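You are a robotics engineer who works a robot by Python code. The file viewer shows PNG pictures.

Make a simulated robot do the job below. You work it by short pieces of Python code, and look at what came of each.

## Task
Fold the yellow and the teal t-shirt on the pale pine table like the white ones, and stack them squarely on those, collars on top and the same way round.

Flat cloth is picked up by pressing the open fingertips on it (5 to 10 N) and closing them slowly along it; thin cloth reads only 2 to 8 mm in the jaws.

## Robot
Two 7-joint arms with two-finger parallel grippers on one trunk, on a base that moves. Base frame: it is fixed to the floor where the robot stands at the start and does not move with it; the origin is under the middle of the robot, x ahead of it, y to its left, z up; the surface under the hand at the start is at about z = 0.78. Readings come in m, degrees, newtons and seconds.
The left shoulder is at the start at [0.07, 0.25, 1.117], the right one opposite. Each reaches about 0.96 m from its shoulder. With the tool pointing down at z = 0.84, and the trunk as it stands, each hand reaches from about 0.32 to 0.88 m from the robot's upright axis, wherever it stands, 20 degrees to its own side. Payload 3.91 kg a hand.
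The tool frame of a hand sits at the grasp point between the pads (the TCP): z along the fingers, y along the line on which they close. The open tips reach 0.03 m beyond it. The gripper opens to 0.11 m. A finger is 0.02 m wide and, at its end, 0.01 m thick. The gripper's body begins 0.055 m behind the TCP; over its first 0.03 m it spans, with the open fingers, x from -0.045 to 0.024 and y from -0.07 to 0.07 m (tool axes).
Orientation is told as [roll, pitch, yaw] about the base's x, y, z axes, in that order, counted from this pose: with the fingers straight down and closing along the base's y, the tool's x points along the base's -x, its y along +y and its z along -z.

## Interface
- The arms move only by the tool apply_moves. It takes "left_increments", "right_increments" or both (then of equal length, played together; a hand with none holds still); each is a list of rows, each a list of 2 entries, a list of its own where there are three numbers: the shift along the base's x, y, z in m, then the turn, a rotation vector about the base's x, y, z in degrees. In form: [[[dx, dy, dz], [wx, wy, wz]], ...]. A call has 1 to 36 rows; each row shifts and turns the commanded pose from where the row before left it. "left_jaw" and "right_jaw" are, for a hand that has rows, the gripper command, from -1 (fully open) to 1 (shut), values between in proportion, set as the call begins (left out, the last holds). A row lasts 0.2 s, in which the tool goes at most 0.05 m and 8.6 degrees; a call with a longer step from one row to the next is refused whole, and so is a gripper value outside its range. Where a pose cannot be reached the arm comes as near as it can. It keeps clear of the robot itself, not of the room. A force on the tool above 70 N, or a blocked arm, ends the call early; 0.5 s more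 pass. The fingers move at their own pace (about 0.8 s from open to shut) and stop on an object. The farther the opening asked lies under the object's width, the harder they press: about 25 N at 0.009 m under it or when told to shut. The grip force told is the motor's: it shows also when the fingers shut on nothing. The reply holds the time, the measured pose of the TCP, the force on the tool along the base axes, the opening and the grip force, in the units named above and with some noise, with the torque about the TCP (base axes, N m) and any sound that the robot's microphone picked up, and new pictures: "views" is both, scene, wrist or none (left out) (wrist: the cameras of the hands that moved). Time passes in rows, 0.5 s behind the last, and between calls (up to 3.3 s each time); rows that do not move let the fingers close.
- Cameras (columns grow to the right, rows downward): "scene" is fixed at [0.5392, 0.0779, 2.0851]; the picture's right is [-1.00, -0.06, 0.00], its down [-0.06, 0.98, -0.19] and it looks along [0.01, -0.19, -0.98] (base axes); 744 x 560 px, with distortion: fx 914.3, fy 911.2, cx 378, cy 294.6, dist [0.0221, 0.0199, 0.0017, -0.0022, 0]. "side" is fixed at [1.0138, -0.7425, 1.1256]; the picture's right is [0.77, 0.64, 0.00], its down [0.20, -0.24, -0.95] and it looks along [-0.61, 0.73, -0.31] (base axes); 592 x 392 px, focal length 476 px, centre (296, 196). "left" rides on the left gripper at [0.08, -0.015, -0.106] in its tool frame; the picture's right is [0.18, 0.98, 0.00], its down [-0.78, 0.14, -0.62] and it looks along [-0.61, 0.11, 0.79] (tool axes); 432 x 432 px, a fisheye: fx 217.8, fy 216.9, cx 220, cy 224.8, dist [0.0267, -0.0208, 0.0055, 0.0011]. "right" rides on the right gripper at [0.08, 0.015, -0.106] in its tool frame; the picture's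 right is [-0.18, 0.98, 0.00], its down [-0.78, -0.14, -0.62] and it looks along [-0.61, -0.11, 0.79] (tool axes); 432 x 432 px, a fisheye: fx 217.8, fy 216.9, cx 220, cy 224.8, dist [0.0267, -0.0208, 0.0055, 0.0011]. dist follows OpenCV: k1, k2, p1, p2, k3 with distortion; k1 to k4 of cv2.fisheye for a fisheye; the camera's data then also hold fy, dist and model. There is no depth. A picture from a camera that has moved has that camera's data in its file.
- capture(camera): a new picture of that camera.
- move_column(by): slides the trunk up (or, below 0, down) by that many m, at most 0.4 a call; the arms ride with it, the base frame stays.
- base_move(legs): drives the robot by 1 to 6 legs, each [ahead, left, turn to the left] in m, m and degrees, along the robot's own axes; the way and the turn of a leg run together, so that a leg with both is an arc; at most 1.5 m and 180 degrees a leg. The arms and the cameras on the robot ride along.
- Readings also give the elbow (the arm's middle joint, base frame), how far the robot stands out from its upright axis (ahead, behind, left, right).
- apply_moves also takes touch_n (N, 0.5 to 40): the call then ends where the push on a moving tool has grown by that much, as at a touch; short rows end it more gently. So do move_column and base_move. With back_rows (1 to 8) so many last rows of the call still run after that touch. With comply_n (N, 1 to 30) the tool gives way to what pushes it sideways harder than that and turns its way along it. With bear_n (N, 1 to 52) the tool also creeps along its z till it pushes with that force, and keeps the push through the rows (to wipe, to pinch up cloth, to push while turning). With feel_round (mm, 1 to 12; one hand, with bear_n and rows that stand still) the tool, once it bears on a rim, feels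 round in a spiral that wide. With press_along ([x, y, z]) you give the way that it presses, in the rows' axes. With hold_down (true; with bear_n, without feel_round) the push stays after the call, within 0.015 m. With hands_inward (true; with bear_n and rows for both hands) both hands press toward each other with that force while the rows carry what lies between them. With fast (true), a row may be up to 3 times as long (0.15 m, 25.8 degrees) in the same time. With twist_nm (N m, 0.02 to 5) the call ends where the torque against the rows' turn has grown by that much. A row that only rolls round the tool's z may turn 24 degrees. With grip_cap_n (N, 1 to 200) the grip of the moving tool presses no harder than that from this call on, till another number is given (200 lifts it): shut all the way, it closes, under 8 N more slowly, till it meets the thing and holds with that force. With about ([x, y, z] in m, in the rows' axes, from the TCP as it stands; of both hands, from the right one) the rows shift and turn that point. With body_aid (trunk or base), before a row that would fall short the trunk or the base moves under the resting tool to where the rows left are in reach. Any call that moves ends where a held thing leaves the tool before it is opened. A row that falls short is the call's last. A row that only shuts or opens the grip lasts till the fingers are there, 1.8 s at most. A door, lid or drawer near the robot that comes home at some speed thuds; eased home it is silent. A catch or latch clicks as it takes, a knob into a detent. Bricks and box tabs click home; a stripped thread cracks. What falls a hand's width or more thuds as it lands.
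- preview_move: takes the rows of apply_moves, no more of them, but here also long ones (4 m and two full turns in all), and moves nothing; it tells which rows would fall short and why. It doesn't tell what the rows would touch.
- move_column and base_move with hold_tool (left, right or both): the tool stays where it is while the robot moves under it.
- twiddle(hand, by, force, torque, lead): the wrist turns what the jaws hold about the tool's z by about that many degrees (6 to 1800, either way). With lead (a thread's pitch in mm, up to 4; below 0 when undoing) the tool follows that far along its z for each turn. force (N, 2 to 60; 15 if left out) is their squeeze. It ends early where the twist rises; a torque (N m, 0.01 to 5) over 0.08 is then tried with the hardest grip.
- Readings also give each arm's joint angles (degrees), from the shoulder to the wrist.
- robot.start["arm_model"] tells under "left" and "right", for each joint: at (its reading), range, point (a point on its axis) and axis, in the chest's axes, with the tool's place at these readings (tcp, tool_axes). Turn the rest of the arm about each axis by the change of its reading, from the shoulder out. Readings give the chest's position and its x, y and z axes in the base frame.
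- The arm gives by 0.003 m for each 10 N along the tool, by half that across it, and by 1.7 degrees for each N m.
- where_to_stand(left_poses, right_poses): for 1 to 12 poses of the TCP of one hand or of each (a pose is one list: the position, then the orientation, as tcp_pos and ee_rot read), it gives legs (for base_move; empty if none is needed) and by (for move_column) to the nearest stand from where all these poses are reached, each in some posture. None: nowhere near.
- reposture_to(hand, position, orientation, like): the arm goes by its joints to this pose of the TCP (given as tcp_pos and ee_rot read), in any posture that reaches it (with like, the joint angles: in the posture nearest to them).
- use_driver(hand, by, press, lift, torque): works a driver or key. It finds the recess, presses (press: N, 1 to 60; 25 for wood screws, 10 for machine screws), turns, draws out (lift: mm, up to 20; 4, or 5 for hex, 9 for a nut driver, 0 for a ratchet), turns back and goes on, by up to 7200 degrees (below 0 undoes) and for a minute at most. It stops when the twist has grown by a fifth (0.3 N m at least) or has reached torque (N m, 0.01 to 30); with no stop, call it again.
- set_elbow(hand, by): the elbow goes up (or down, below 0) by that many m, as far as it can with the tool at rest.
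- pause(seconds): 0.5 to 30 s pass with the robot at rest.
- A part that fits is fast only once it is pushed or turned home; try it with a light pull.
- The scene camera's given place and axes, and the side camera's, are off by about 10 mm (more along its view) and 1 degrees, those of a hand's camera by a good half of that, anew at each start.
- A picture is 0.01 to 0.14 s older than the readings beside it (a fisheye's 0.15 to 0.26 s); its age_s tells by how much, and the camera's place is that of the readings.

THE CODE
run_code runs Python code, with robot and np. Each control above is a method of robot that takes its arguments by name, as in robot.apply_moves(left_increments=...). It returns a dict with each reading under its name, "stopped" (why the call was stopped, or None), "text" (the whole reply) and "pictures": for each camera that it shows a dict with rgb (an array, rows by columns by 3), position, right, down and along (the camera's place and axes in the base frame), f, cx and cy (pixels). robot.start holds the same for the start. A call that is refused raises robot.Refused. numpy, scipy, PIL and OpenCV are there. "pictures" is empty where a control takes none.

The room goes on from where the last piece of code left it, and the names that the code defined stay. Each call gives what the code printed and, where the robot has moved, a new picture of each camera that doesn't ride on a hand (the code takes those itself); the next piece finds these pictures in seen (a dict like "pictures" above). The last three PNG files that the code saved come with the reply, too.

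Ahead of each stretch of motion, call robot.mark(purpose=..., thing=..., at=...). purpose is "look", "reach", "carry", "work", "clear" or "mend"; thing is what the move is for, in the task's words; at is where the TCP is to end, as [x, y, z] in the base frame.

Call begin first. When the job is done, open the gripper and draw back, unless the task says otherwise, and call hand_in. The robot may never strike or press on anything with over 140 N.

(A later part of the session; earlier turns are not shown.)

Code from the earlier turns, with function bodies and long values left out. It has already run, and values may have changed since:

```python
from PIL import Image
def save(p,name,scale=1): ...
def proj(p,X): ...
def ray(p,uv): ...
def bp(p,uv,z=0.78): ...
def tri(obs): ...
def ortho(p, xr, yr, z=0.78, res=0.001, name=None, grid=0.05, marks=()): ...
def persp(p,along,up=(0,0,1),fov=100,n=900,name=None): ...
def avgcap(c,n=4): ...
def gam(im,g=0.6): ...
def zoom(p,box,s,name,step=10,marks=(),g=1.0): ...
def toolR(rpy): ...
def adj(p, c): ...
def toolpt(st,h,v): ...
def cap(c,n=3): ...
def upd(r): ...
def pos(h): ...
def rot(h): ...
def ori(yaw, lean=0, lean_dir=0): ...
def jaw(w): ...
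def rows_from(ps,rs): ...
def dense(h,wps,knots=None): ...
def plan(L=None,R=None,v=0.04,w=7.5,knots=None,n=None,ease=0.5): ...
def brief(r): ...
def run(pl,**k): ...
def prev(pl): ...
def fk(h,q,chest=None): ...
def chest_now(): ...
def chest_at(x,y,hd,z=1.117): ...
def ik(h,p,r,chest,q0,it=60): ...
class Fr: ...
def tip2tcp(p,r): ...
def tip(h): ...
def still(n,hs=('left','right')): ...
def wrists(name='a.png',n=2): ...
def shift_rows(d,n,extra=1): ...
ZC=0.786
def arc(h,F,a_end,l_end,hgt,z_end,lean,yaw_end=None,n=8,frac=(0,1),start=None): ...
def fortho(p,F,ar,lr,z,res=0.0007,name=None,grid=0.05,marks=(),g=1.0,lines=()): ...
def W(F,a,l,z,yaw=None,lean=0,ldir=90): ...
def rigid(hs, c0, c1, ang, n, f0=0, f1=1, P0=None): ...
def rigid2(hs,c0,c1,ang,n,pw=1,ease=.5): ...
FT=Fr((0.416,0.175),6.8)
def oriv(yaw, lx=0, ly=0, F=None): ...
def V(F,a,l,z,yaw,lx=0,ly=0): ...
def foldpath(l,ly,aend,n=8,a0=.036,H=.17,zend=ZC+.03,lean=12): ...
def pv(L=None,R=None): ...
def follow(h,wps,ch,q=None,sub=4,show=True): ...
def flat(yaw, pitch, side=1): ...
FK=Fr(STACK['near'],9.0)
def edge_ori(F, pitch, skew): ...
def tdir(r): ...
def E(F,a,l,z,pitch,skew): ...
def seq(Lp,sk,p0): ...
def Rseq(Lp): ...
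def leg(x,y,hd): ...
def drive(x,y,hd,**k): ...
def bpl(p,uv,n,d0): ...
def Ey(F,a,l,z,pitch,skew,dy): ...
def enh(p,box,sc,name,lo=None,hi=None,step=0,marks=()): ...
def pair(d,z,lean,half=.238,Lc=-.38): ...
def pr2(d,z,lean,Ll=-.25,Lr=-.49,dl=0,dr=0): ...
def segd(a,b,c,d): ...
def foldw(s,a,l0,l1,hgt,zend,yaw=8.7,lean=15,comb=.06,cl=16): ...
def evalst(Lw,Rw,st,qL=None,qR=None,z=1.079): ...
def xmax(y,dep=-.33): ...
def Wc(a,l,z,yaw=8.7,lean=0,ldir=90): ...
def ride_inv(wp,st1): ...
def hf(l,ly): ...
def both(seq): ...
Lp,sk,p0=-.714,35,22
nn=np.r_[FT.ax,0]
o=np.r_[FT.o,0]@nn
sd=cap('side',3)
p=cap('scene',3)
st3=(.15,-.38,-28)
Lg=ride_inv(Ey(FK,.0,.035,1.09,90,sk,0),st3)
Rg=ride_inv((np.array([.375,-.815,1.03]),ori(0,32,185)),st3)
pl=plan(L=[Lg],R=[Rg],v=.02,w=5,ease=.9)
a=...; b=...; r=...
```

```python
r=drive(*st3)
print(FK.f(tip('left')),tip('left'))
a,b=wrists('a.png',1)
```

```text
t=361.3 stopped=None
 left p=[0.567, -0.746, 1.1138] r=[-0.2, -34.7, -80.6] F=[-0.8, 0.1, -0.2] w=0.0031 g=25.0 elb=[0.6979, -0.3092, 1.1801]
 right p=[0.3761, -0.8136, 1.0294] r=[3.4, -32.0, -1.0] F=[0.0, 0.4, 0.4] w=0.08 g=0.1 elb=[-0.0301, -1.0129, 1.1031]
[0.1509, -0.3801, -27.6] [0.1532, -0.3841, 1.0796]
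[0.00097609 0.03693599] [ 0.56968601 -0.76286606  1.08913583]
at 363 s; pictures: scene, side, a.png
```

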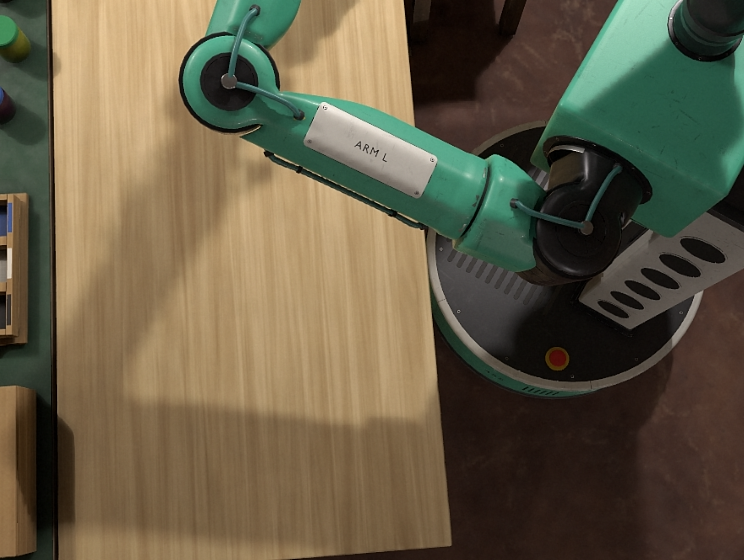

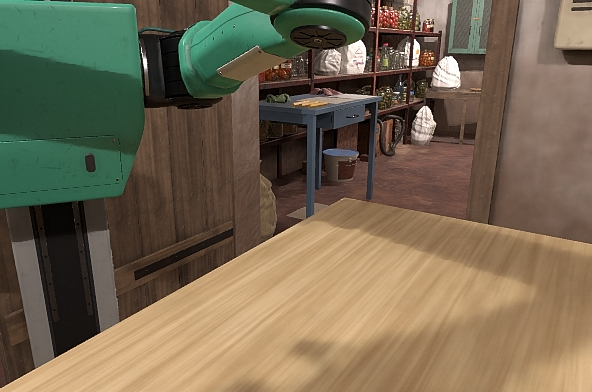

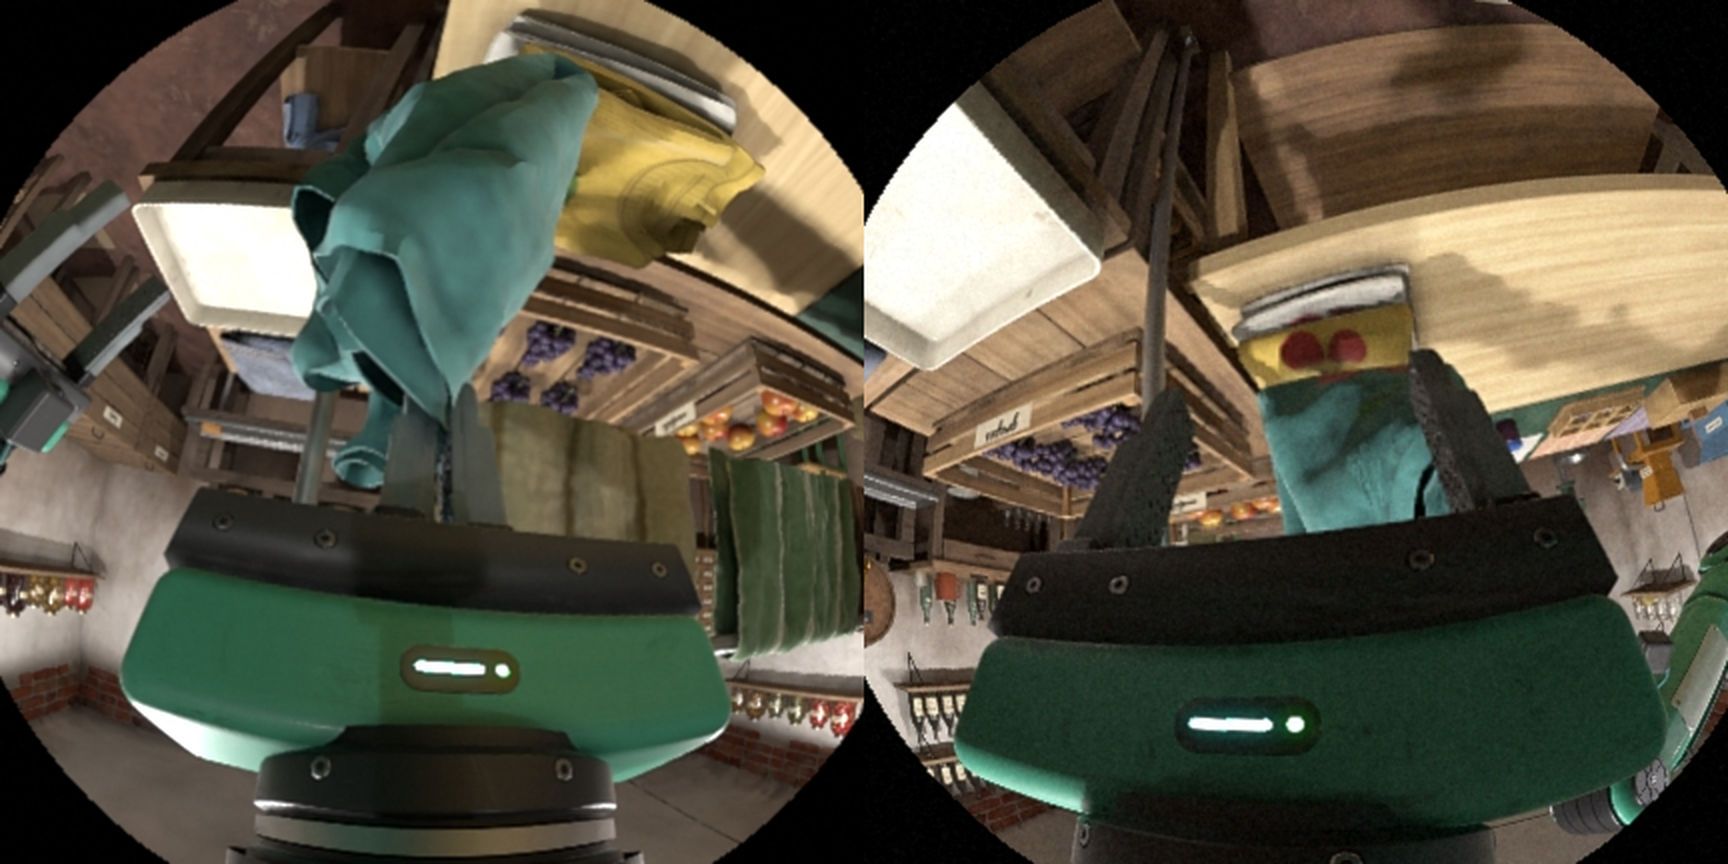

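```python
Lw=[Ey(FK,-.008,.008,1.078,108,sk,2)]
pl=plan(L=Lw,v=.012,w=3.5,ease=.9);r=prev(pl)
n=len(pl['left_increments']);pl['right_increments']=[[[0,0,0],[0,0,0]]]*n
robot.mark(purpose='carry',thing='teal t-shirt',at=Ey(FK,.175,0,.885,138,sk,0)[0].round(3).tolist())
r=run(pl,right_jaw=-1)
a,b=wrists('a.png',1)
```

```text
8 rows: every row is in reach
t=366.0 stopped=None
 left p=[0.5696, -0.7736, 1.1017] r=[-21.4, -33.2, -67.1] F=[-0.7, 0.2, -0.5] w=0.0031 g=25.2 elb=[0.7039, -0.321, 1.1312]
 right p=[0.3763, -0.8128, 1.03] r=[3.4, -32.0, -1.0] F=[0.2, 0.4, 0.8] w=0.11 g=0.0 elb=[-0.0301, -1.0129, 1.1031]
 | left joints allow a turn about the tool's z of: [210.0, -130.0] / right joints allow a turn about the tool's z of: [310.0, -20.0]
at 367 s; pictures: scene, side, a.png
```

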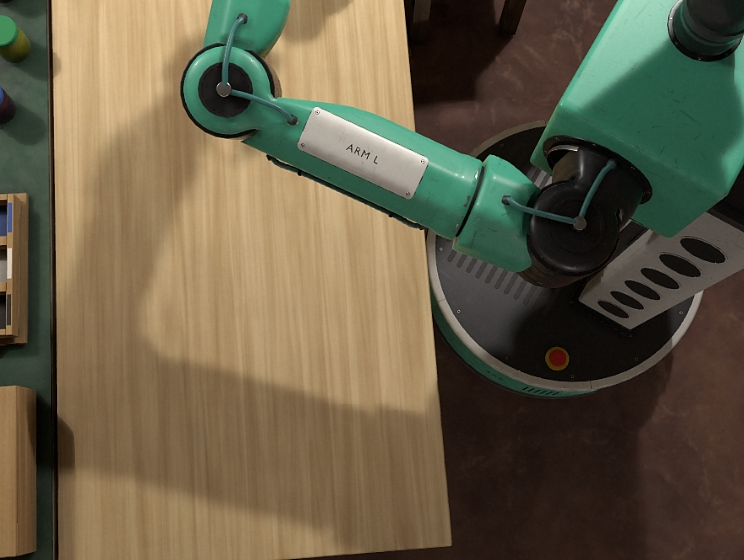

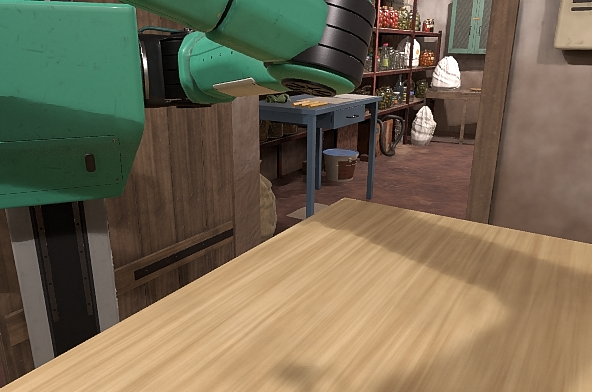

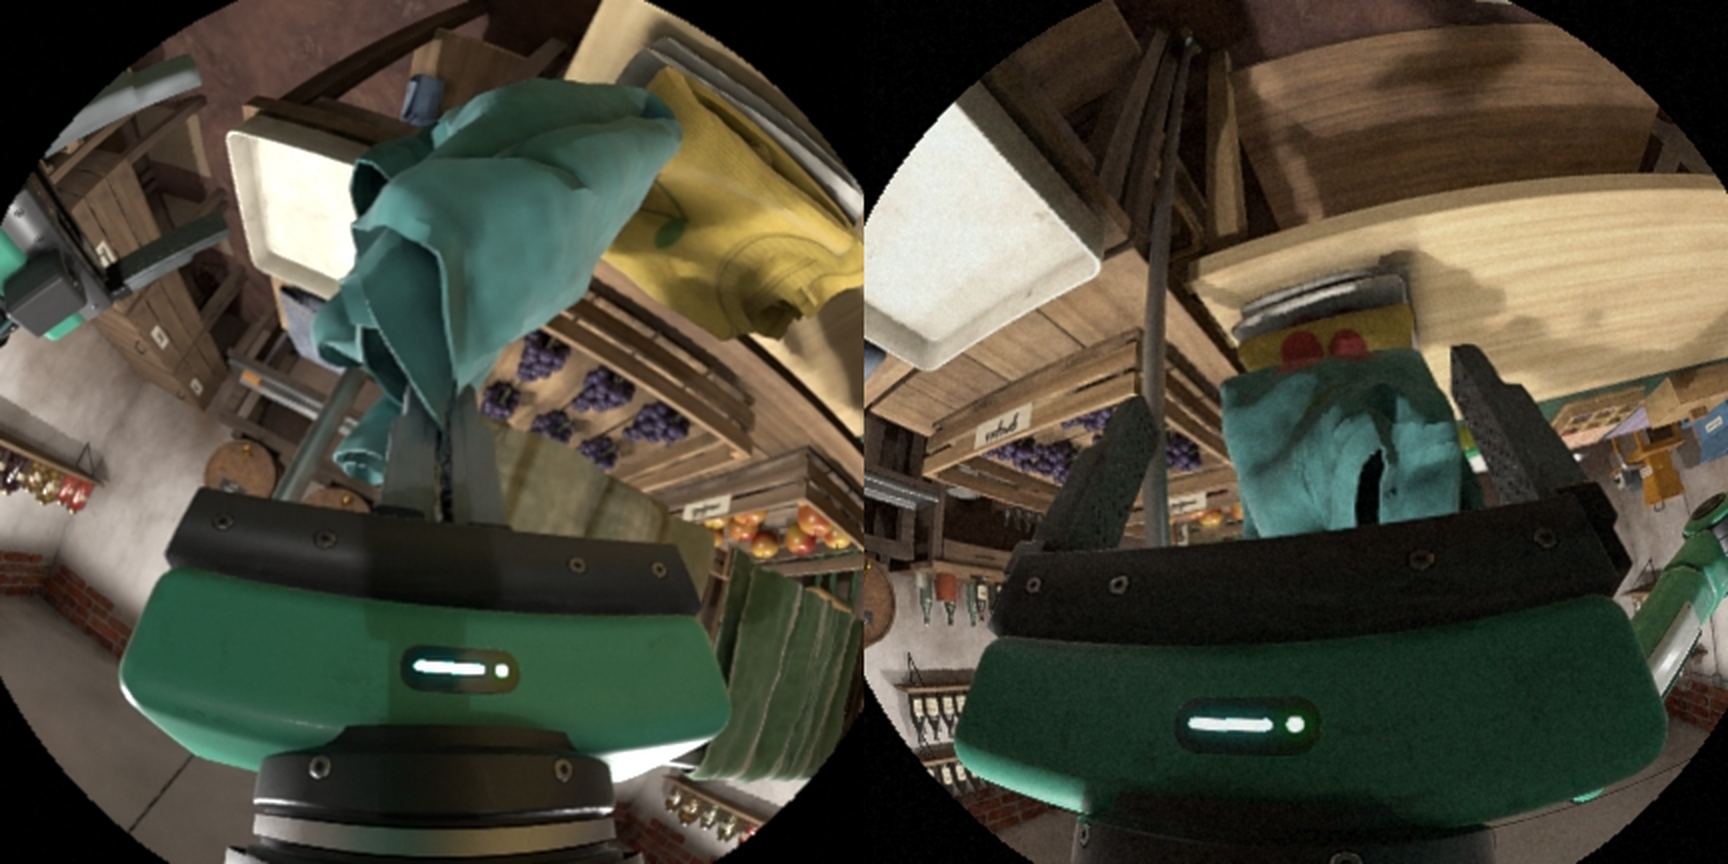

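```python
a,b=wrists('a.png',4)
zoom(b,(160,110,330,280),6,'b.png',10,g=.75,marks=[proj(b,FK.w(x,l,.86)) for x in(0,.2) for l in(-.087,0,.087)])
zoom(a,(150,0,400,190),4,'c.png',10,g=.75,marks=[proj(a,FK.w(x,l,.86)) for x in(0,.2) for l in(-.087,0,.087)])
```

```text
at 367 s; pictures: a.png, b.png, c.png
```

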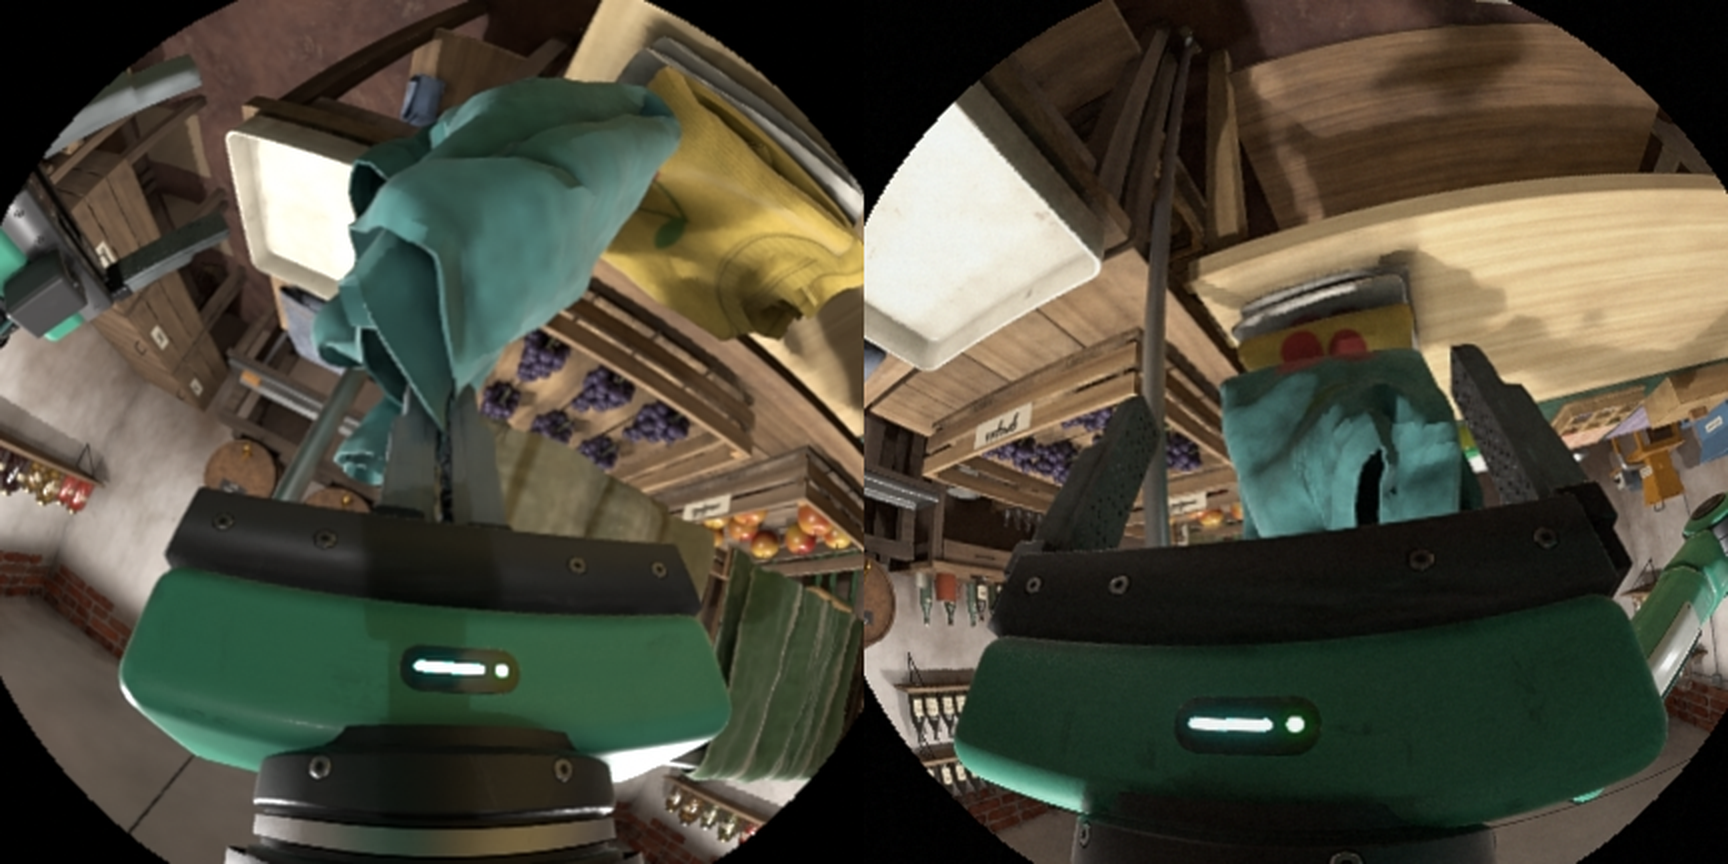

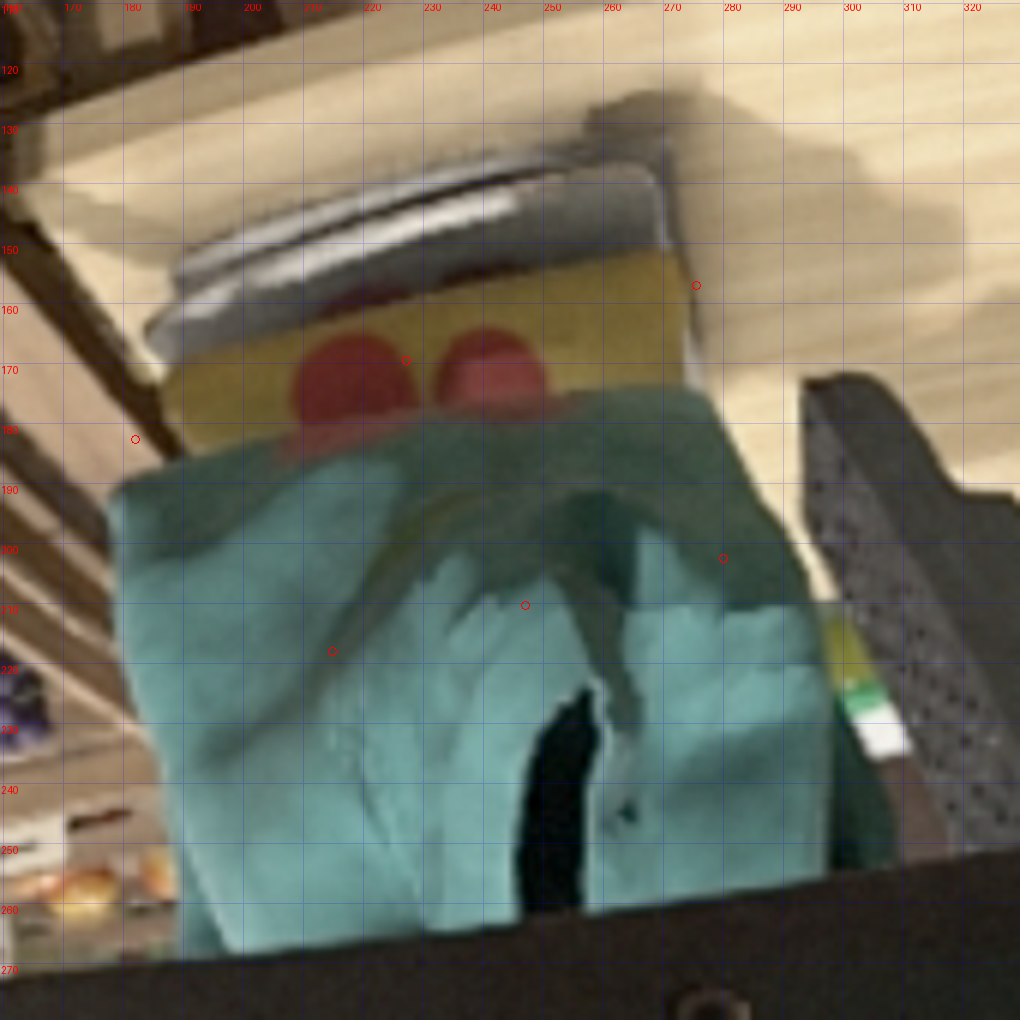

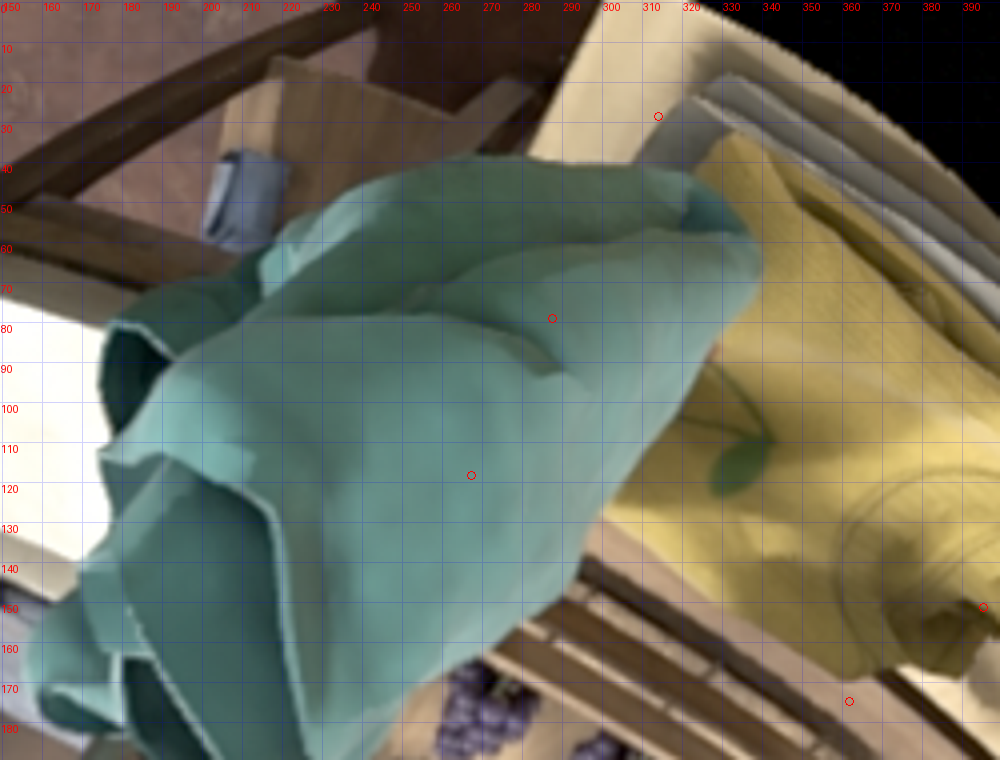

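```python
for ua,ub in [((324,45),(275,174.5)),((331,51),(274,174)),((316,42),(277,176))]:
    X,e=tri([(a,ua),(b,ub)]);print('teal left corner',FK.f(X).round(3),X[2].round(3),np.round(e,1))
X,e=tri([(a,(331,33)),(b,(271,152))]);print('yellow corner',FK.f(X).round(3),X[2].round(3),np.round(e,1))
X,e=tri([(a,(323,24)),(b,(268,139))]);print('white corner',FK.f(X).round(3),X[2].round(3),np.round(e,1))
for z in (.88,.89,.90):
    print(z,[FK.f(bp(b,uv,z)).round(3) for uv in [(275,174.5),(250,175.5),(228,179),(205,183),(178,192)]])
for z in (.825,.835):
    print('yellow edge',z,[FK.f(bp(b,uv,z)).round(3) for uv in [(271,151.5),(250,154),(228,158.5),(205,165),(187,171)]])
print(FK.f(tip('left')),tip('left')[2])
```

```text
teal left corner [0.017 0.079] 0.883 [0.8 0.5]
teal left corner [0.028 0.077] 0.876 [0.8 0.6]
teal left corner [0.008 0.081] 0.893 [0.7 0.5]
yellow corner [0.022 0.085] 0.831 [0.5 0.3]
white corner [0.008 0.086] 0.809 [0.5 0.4]
0.88 [array([0.023, 0.079]), array([0.006, 0.036]), array([-0.001, -0.002]), array([-0.008, -0.041]), array([-0.005, -0.094])]
0.89 [array([0.006, 0.077]), array([-0.01 ,  0.037]), array([-0.017,  0.001]), array([-0.024, -0.036]), array([-0.02 , -0.087])]
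0.9 [array([-0.011,  0.076]), array([-0.026,  0.037]), array([-0.032,  0.003]), array([-0.039, -0.032]), array([-0.036, -0.08 ])]
yellow edge 0.825 [array([0.028, 0.085]), array([0.02 , 0.045]), array([0.015, 0.003]), array([ 0.015, -0.043]), array([ 0.016, -0.082])]
yellow edge 0.835 [array([0.015, 0.084]), array([0.007, 0.045]), array([0.002, 0.005]), array([ 0.002, -0.04 ]), array([ 0.003, -0.077])]
[-0.00773964  0.00887156] 1.0783277715834345
at 367 s; pictures: none, as the robot has not moved
```

```python
Lw=[Ey(FK,-.011,.014,1.064,111,sk,7),Ey(FK,-.008,.014,1.043,114,sk,7),Ey(FK,.022,.012,1.03,118,sk,6),Ey(FK,.06,.009,1.016,123,sk,5)]
Lw2=[Ey(FK,.11,.005,.99,130,sk,3),Ey(FK,.155,0,.95,137,sk,1),Ey(FK,.18,-.004,.91,142,sk,0),Ey(FK,.19,-.005,.88,145,sk,0),Ey(FK,.25,.025,.90,145,sk,0)]
r=pv(Lw+Lw2)
if 'every row' in r['text']:
    r=run(plan(L=Lw,v=.013,w=3,ease=.5))
    a,b=wrists('a.png',2)
    zoom(b,(160,110,330,280),6,'b.png',10,g=.75,marks=[proj(b,FK.w(x,l,.86)) for x in(0,.2) for l in(-.087,0,.087)])
```

```text
9 rows: every row is in reach
t=370.5 stopped=None
 left p=[0.6412, -0.7606, 1.0362] r=[-38.4, -28.8, -54.7] F=[-0.6, -0.1, -0.2] w=0.0031 g=25.2 elb=[0.7179, -0.28, 1.052]
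 right p=[0.3762, -0.8129, 1.0299] r=[3.4, -32.0, -1.0] F=[0.1, 0.6, 0.6] w=0.11 g=0.0 elb=[-0.0301, -1.0129, 1.1031]
 | left joints allow a turn about the tool's z of: [200.0, -140.0]
at 372 s; pictures: scene, side, a.png, b.png
```

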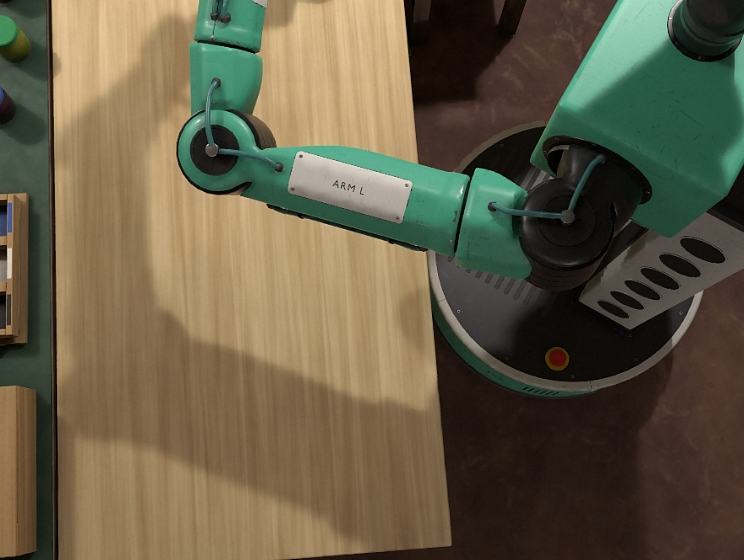

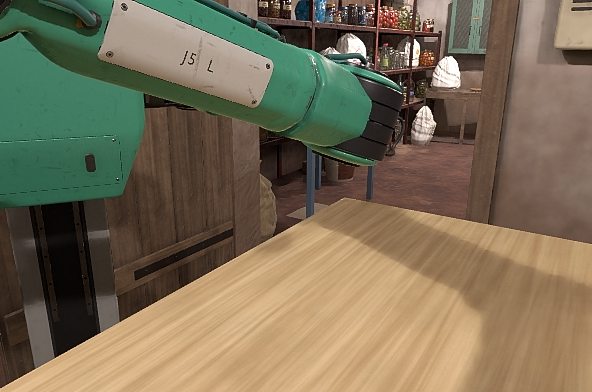

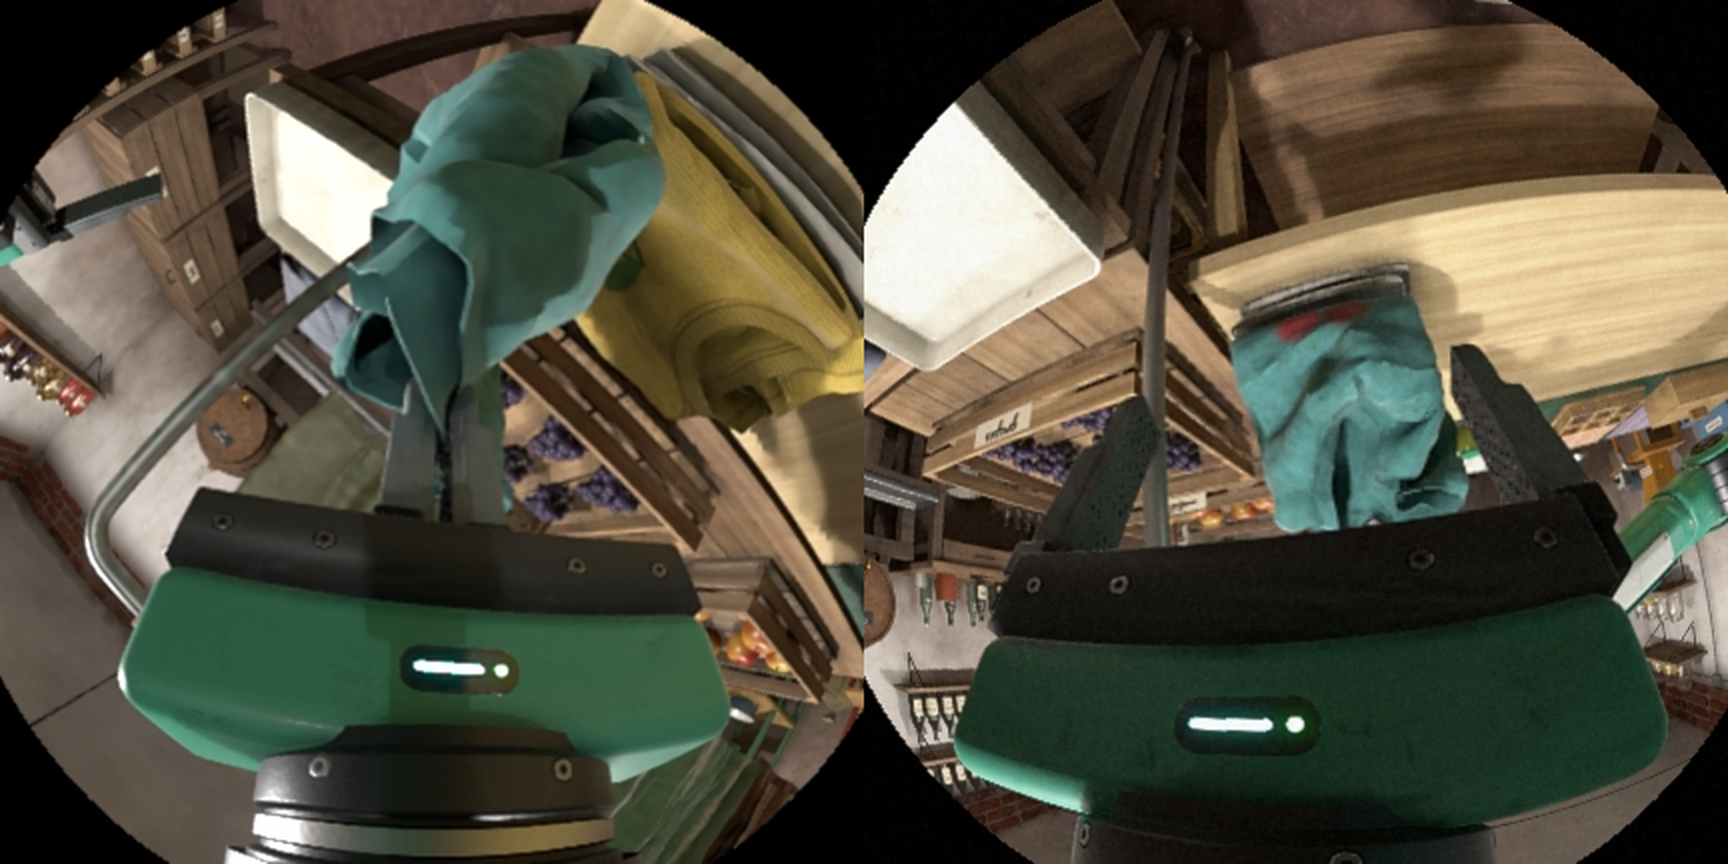

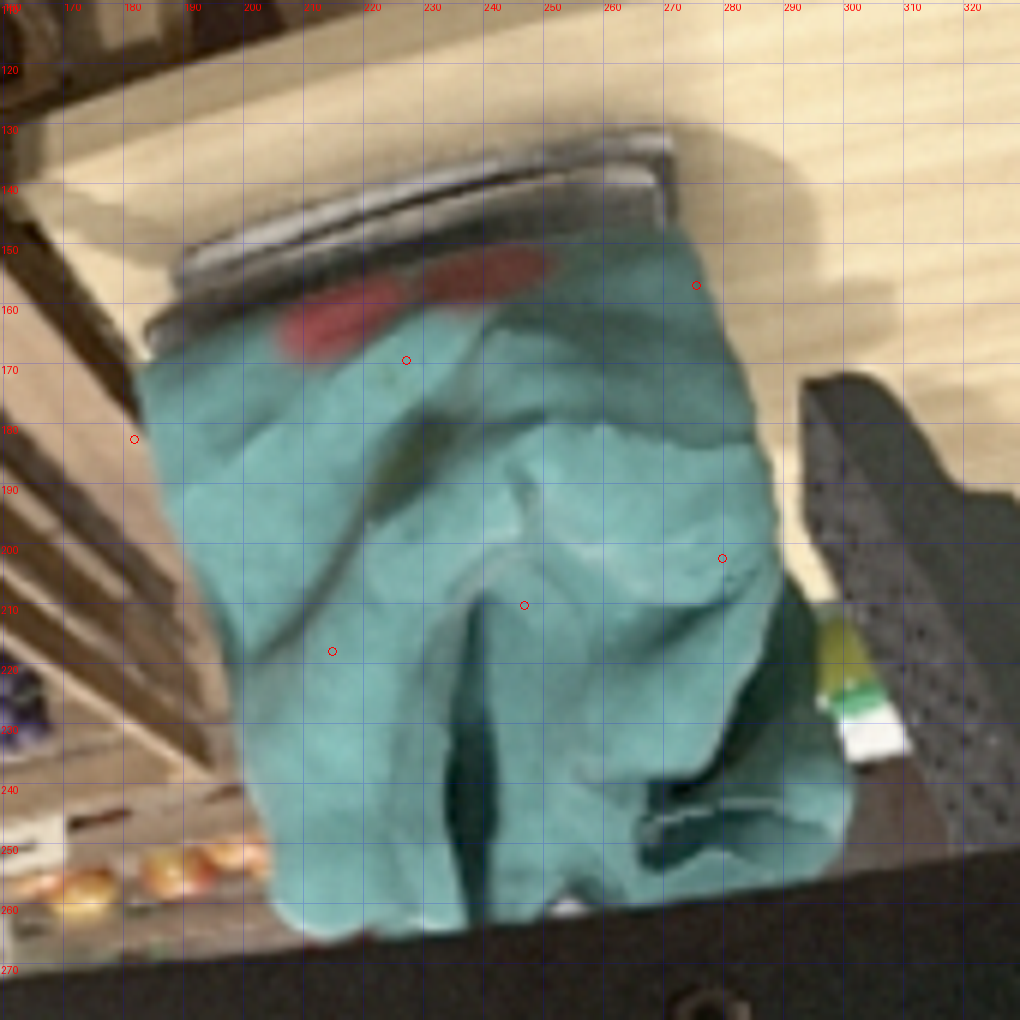

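```python
Lw=[Ey(FK,.105,.005,.999,130,sk,3),Ey(FK,.15,.001,.962,138,sk,1),Ey(FK,.176,-.003,.92,144,sk,0)]
r=pv(Lw+[Ey(FK,.19,-.005,.885,148,sk,0),Ey(FK,.25,.025,.905,148,sk,0)])
if 'every row' in r['text']:
    r=run(plan(L=Lw,v=.014,w=3,ease=.5))
    a,b=wrists('a.png',2)
    zoom(b,(160,110,330,280),6,'b.png',10,g=.75,marks=[proj(b,FK.w(x,l,.86)) for x in(0,.2) for l in(-.087,0,.087)])
```

```text
5 rows: every row is in reach
t=376.0 stopped=None
 left p=[0.7656, -0.7553, 0.9345] r=[-59.5, -19.6, -51.4] F=[-0.8, 0.4, -0.1] w=0.0031 g=24.9 elb=[0.696, -0.3039, 0.9681]
 right p=[0.3763, -0.8128, 1.03] r=[3.4, -32.0, -1.0] F=[0.2, 0.7, 0.6] w=0.11 g=0.1 elb=[-0.0299, -1.013, 1.1017]
 | left joints allow a turn about the tool's z of: [170.0, -190.0]
at 376 s; pictures: scene, side, a.png, b.png
```

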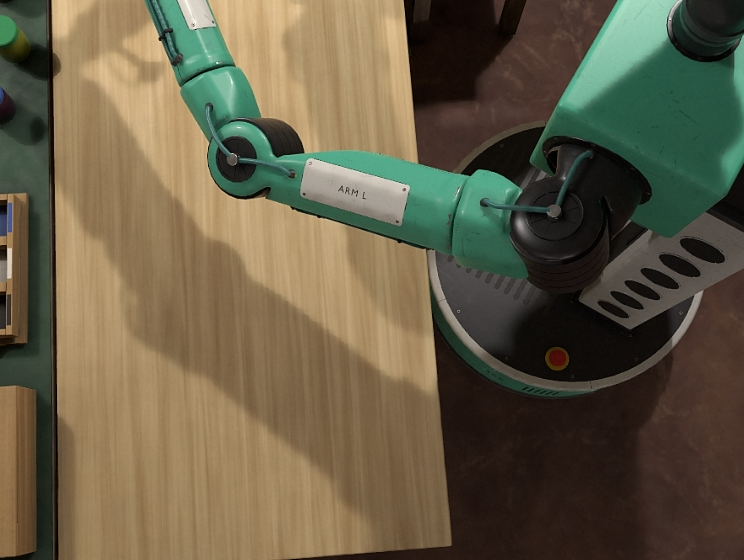

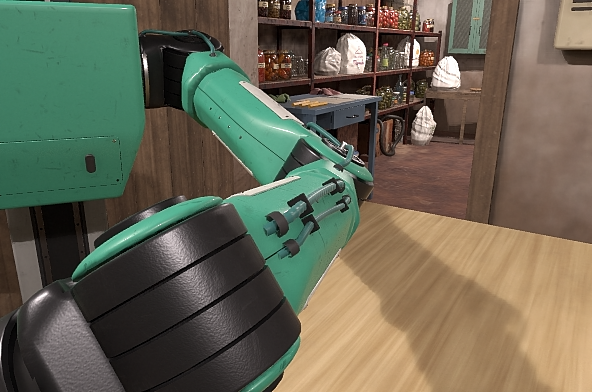

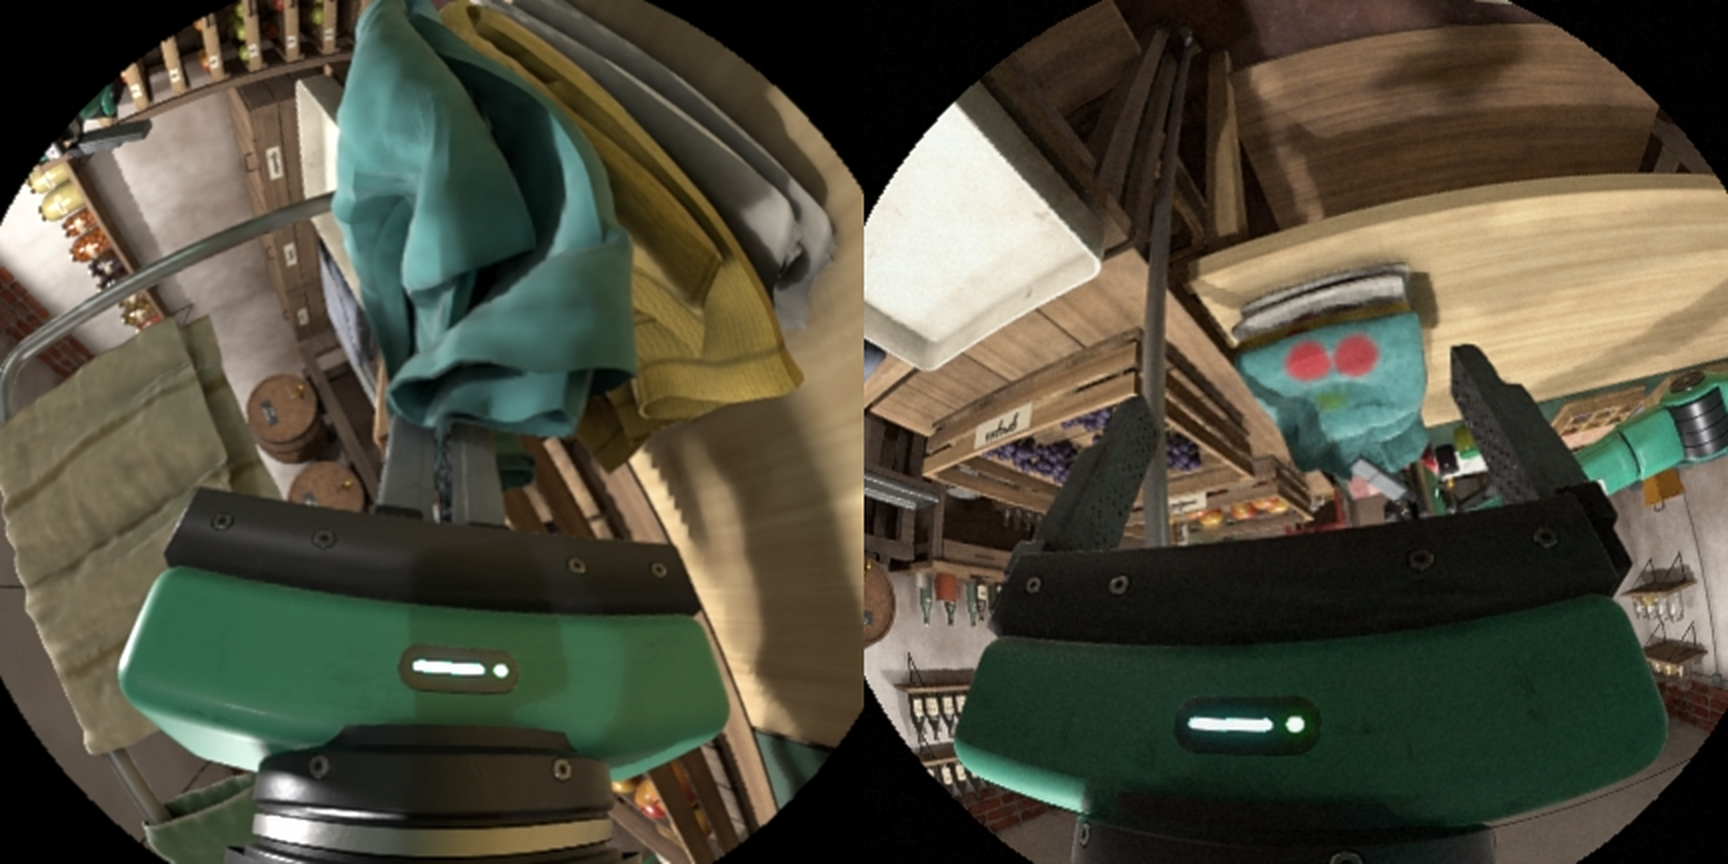

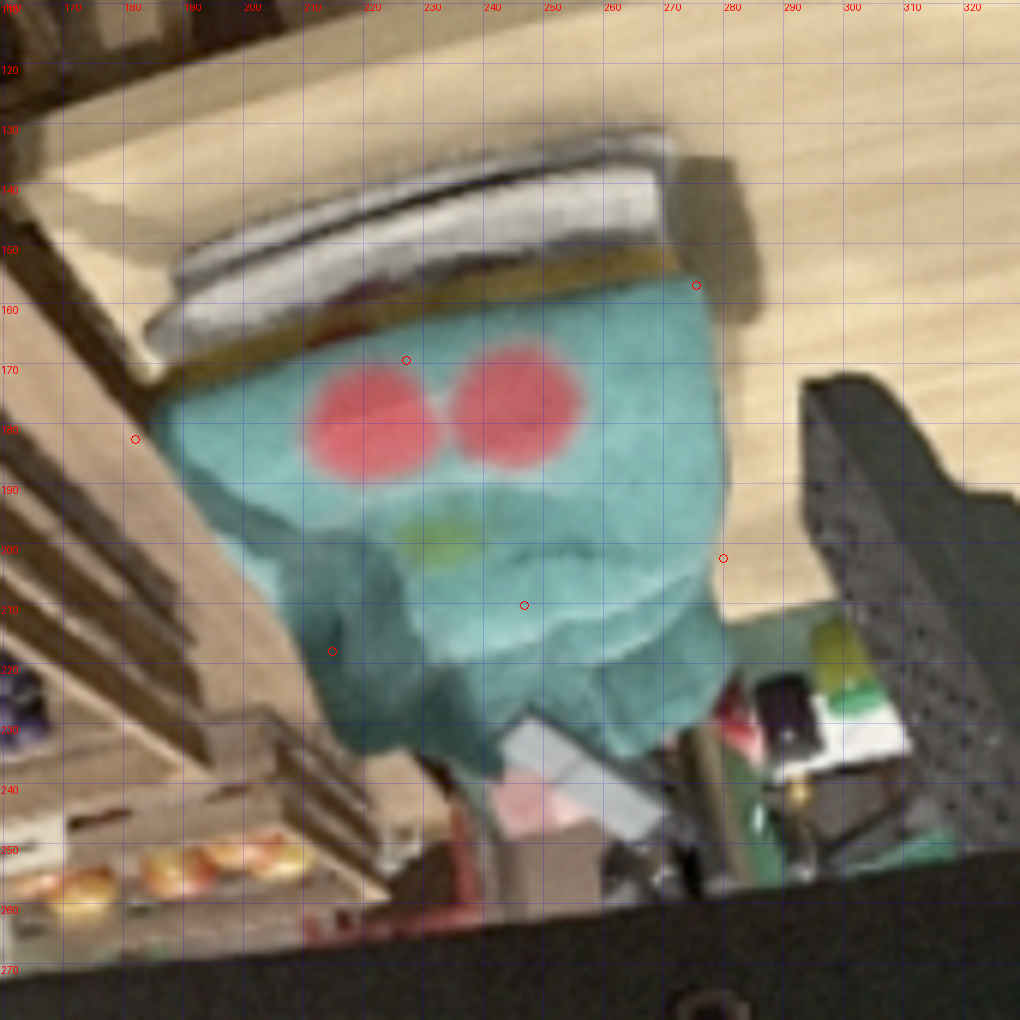

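```python
Lw=[Ey(FK,.185,-.004,.90,146,sk,0),Ey(FK,.189,-.005,.879,147,sk,0)]
r=run(plan(L=Lw,v=.011,w=3,ease=.6))
a,b=wrists('a.png',3)
zoom(b,(160,110,330,280),6,'b.png',10,g=.75,marks=[proj(b,FK.w(x,l,.86)) for x in(0,.2) for l in(-.087,0,.087)])
zoom(a,(130,0,432,260),4,'c.png',0,g=.7)
```

```text
t=378.2 stopped=None
 left p=[0.7801, -0.7551, 0.8917] r=[-61.8, -18.1, -50.9] F=[-0.7, -0.3, 0.3] w=0.0031 g=24.9 elb=[0.688, -0.3158, 0.9538]
 right p=[0.3762, -0.8127, 1.03] r=[3.4, -32.0, -1.0] F=[0.2, 0.7, 0.6] w=0.11 g=0.1 elb=[-0.03, -1.0129, 1.103]
 | left joints allow a turn about the tool's z of: [160.0, -190.0]
at 381 s; pictures: scene, side, a.png, b.png, c.png
```

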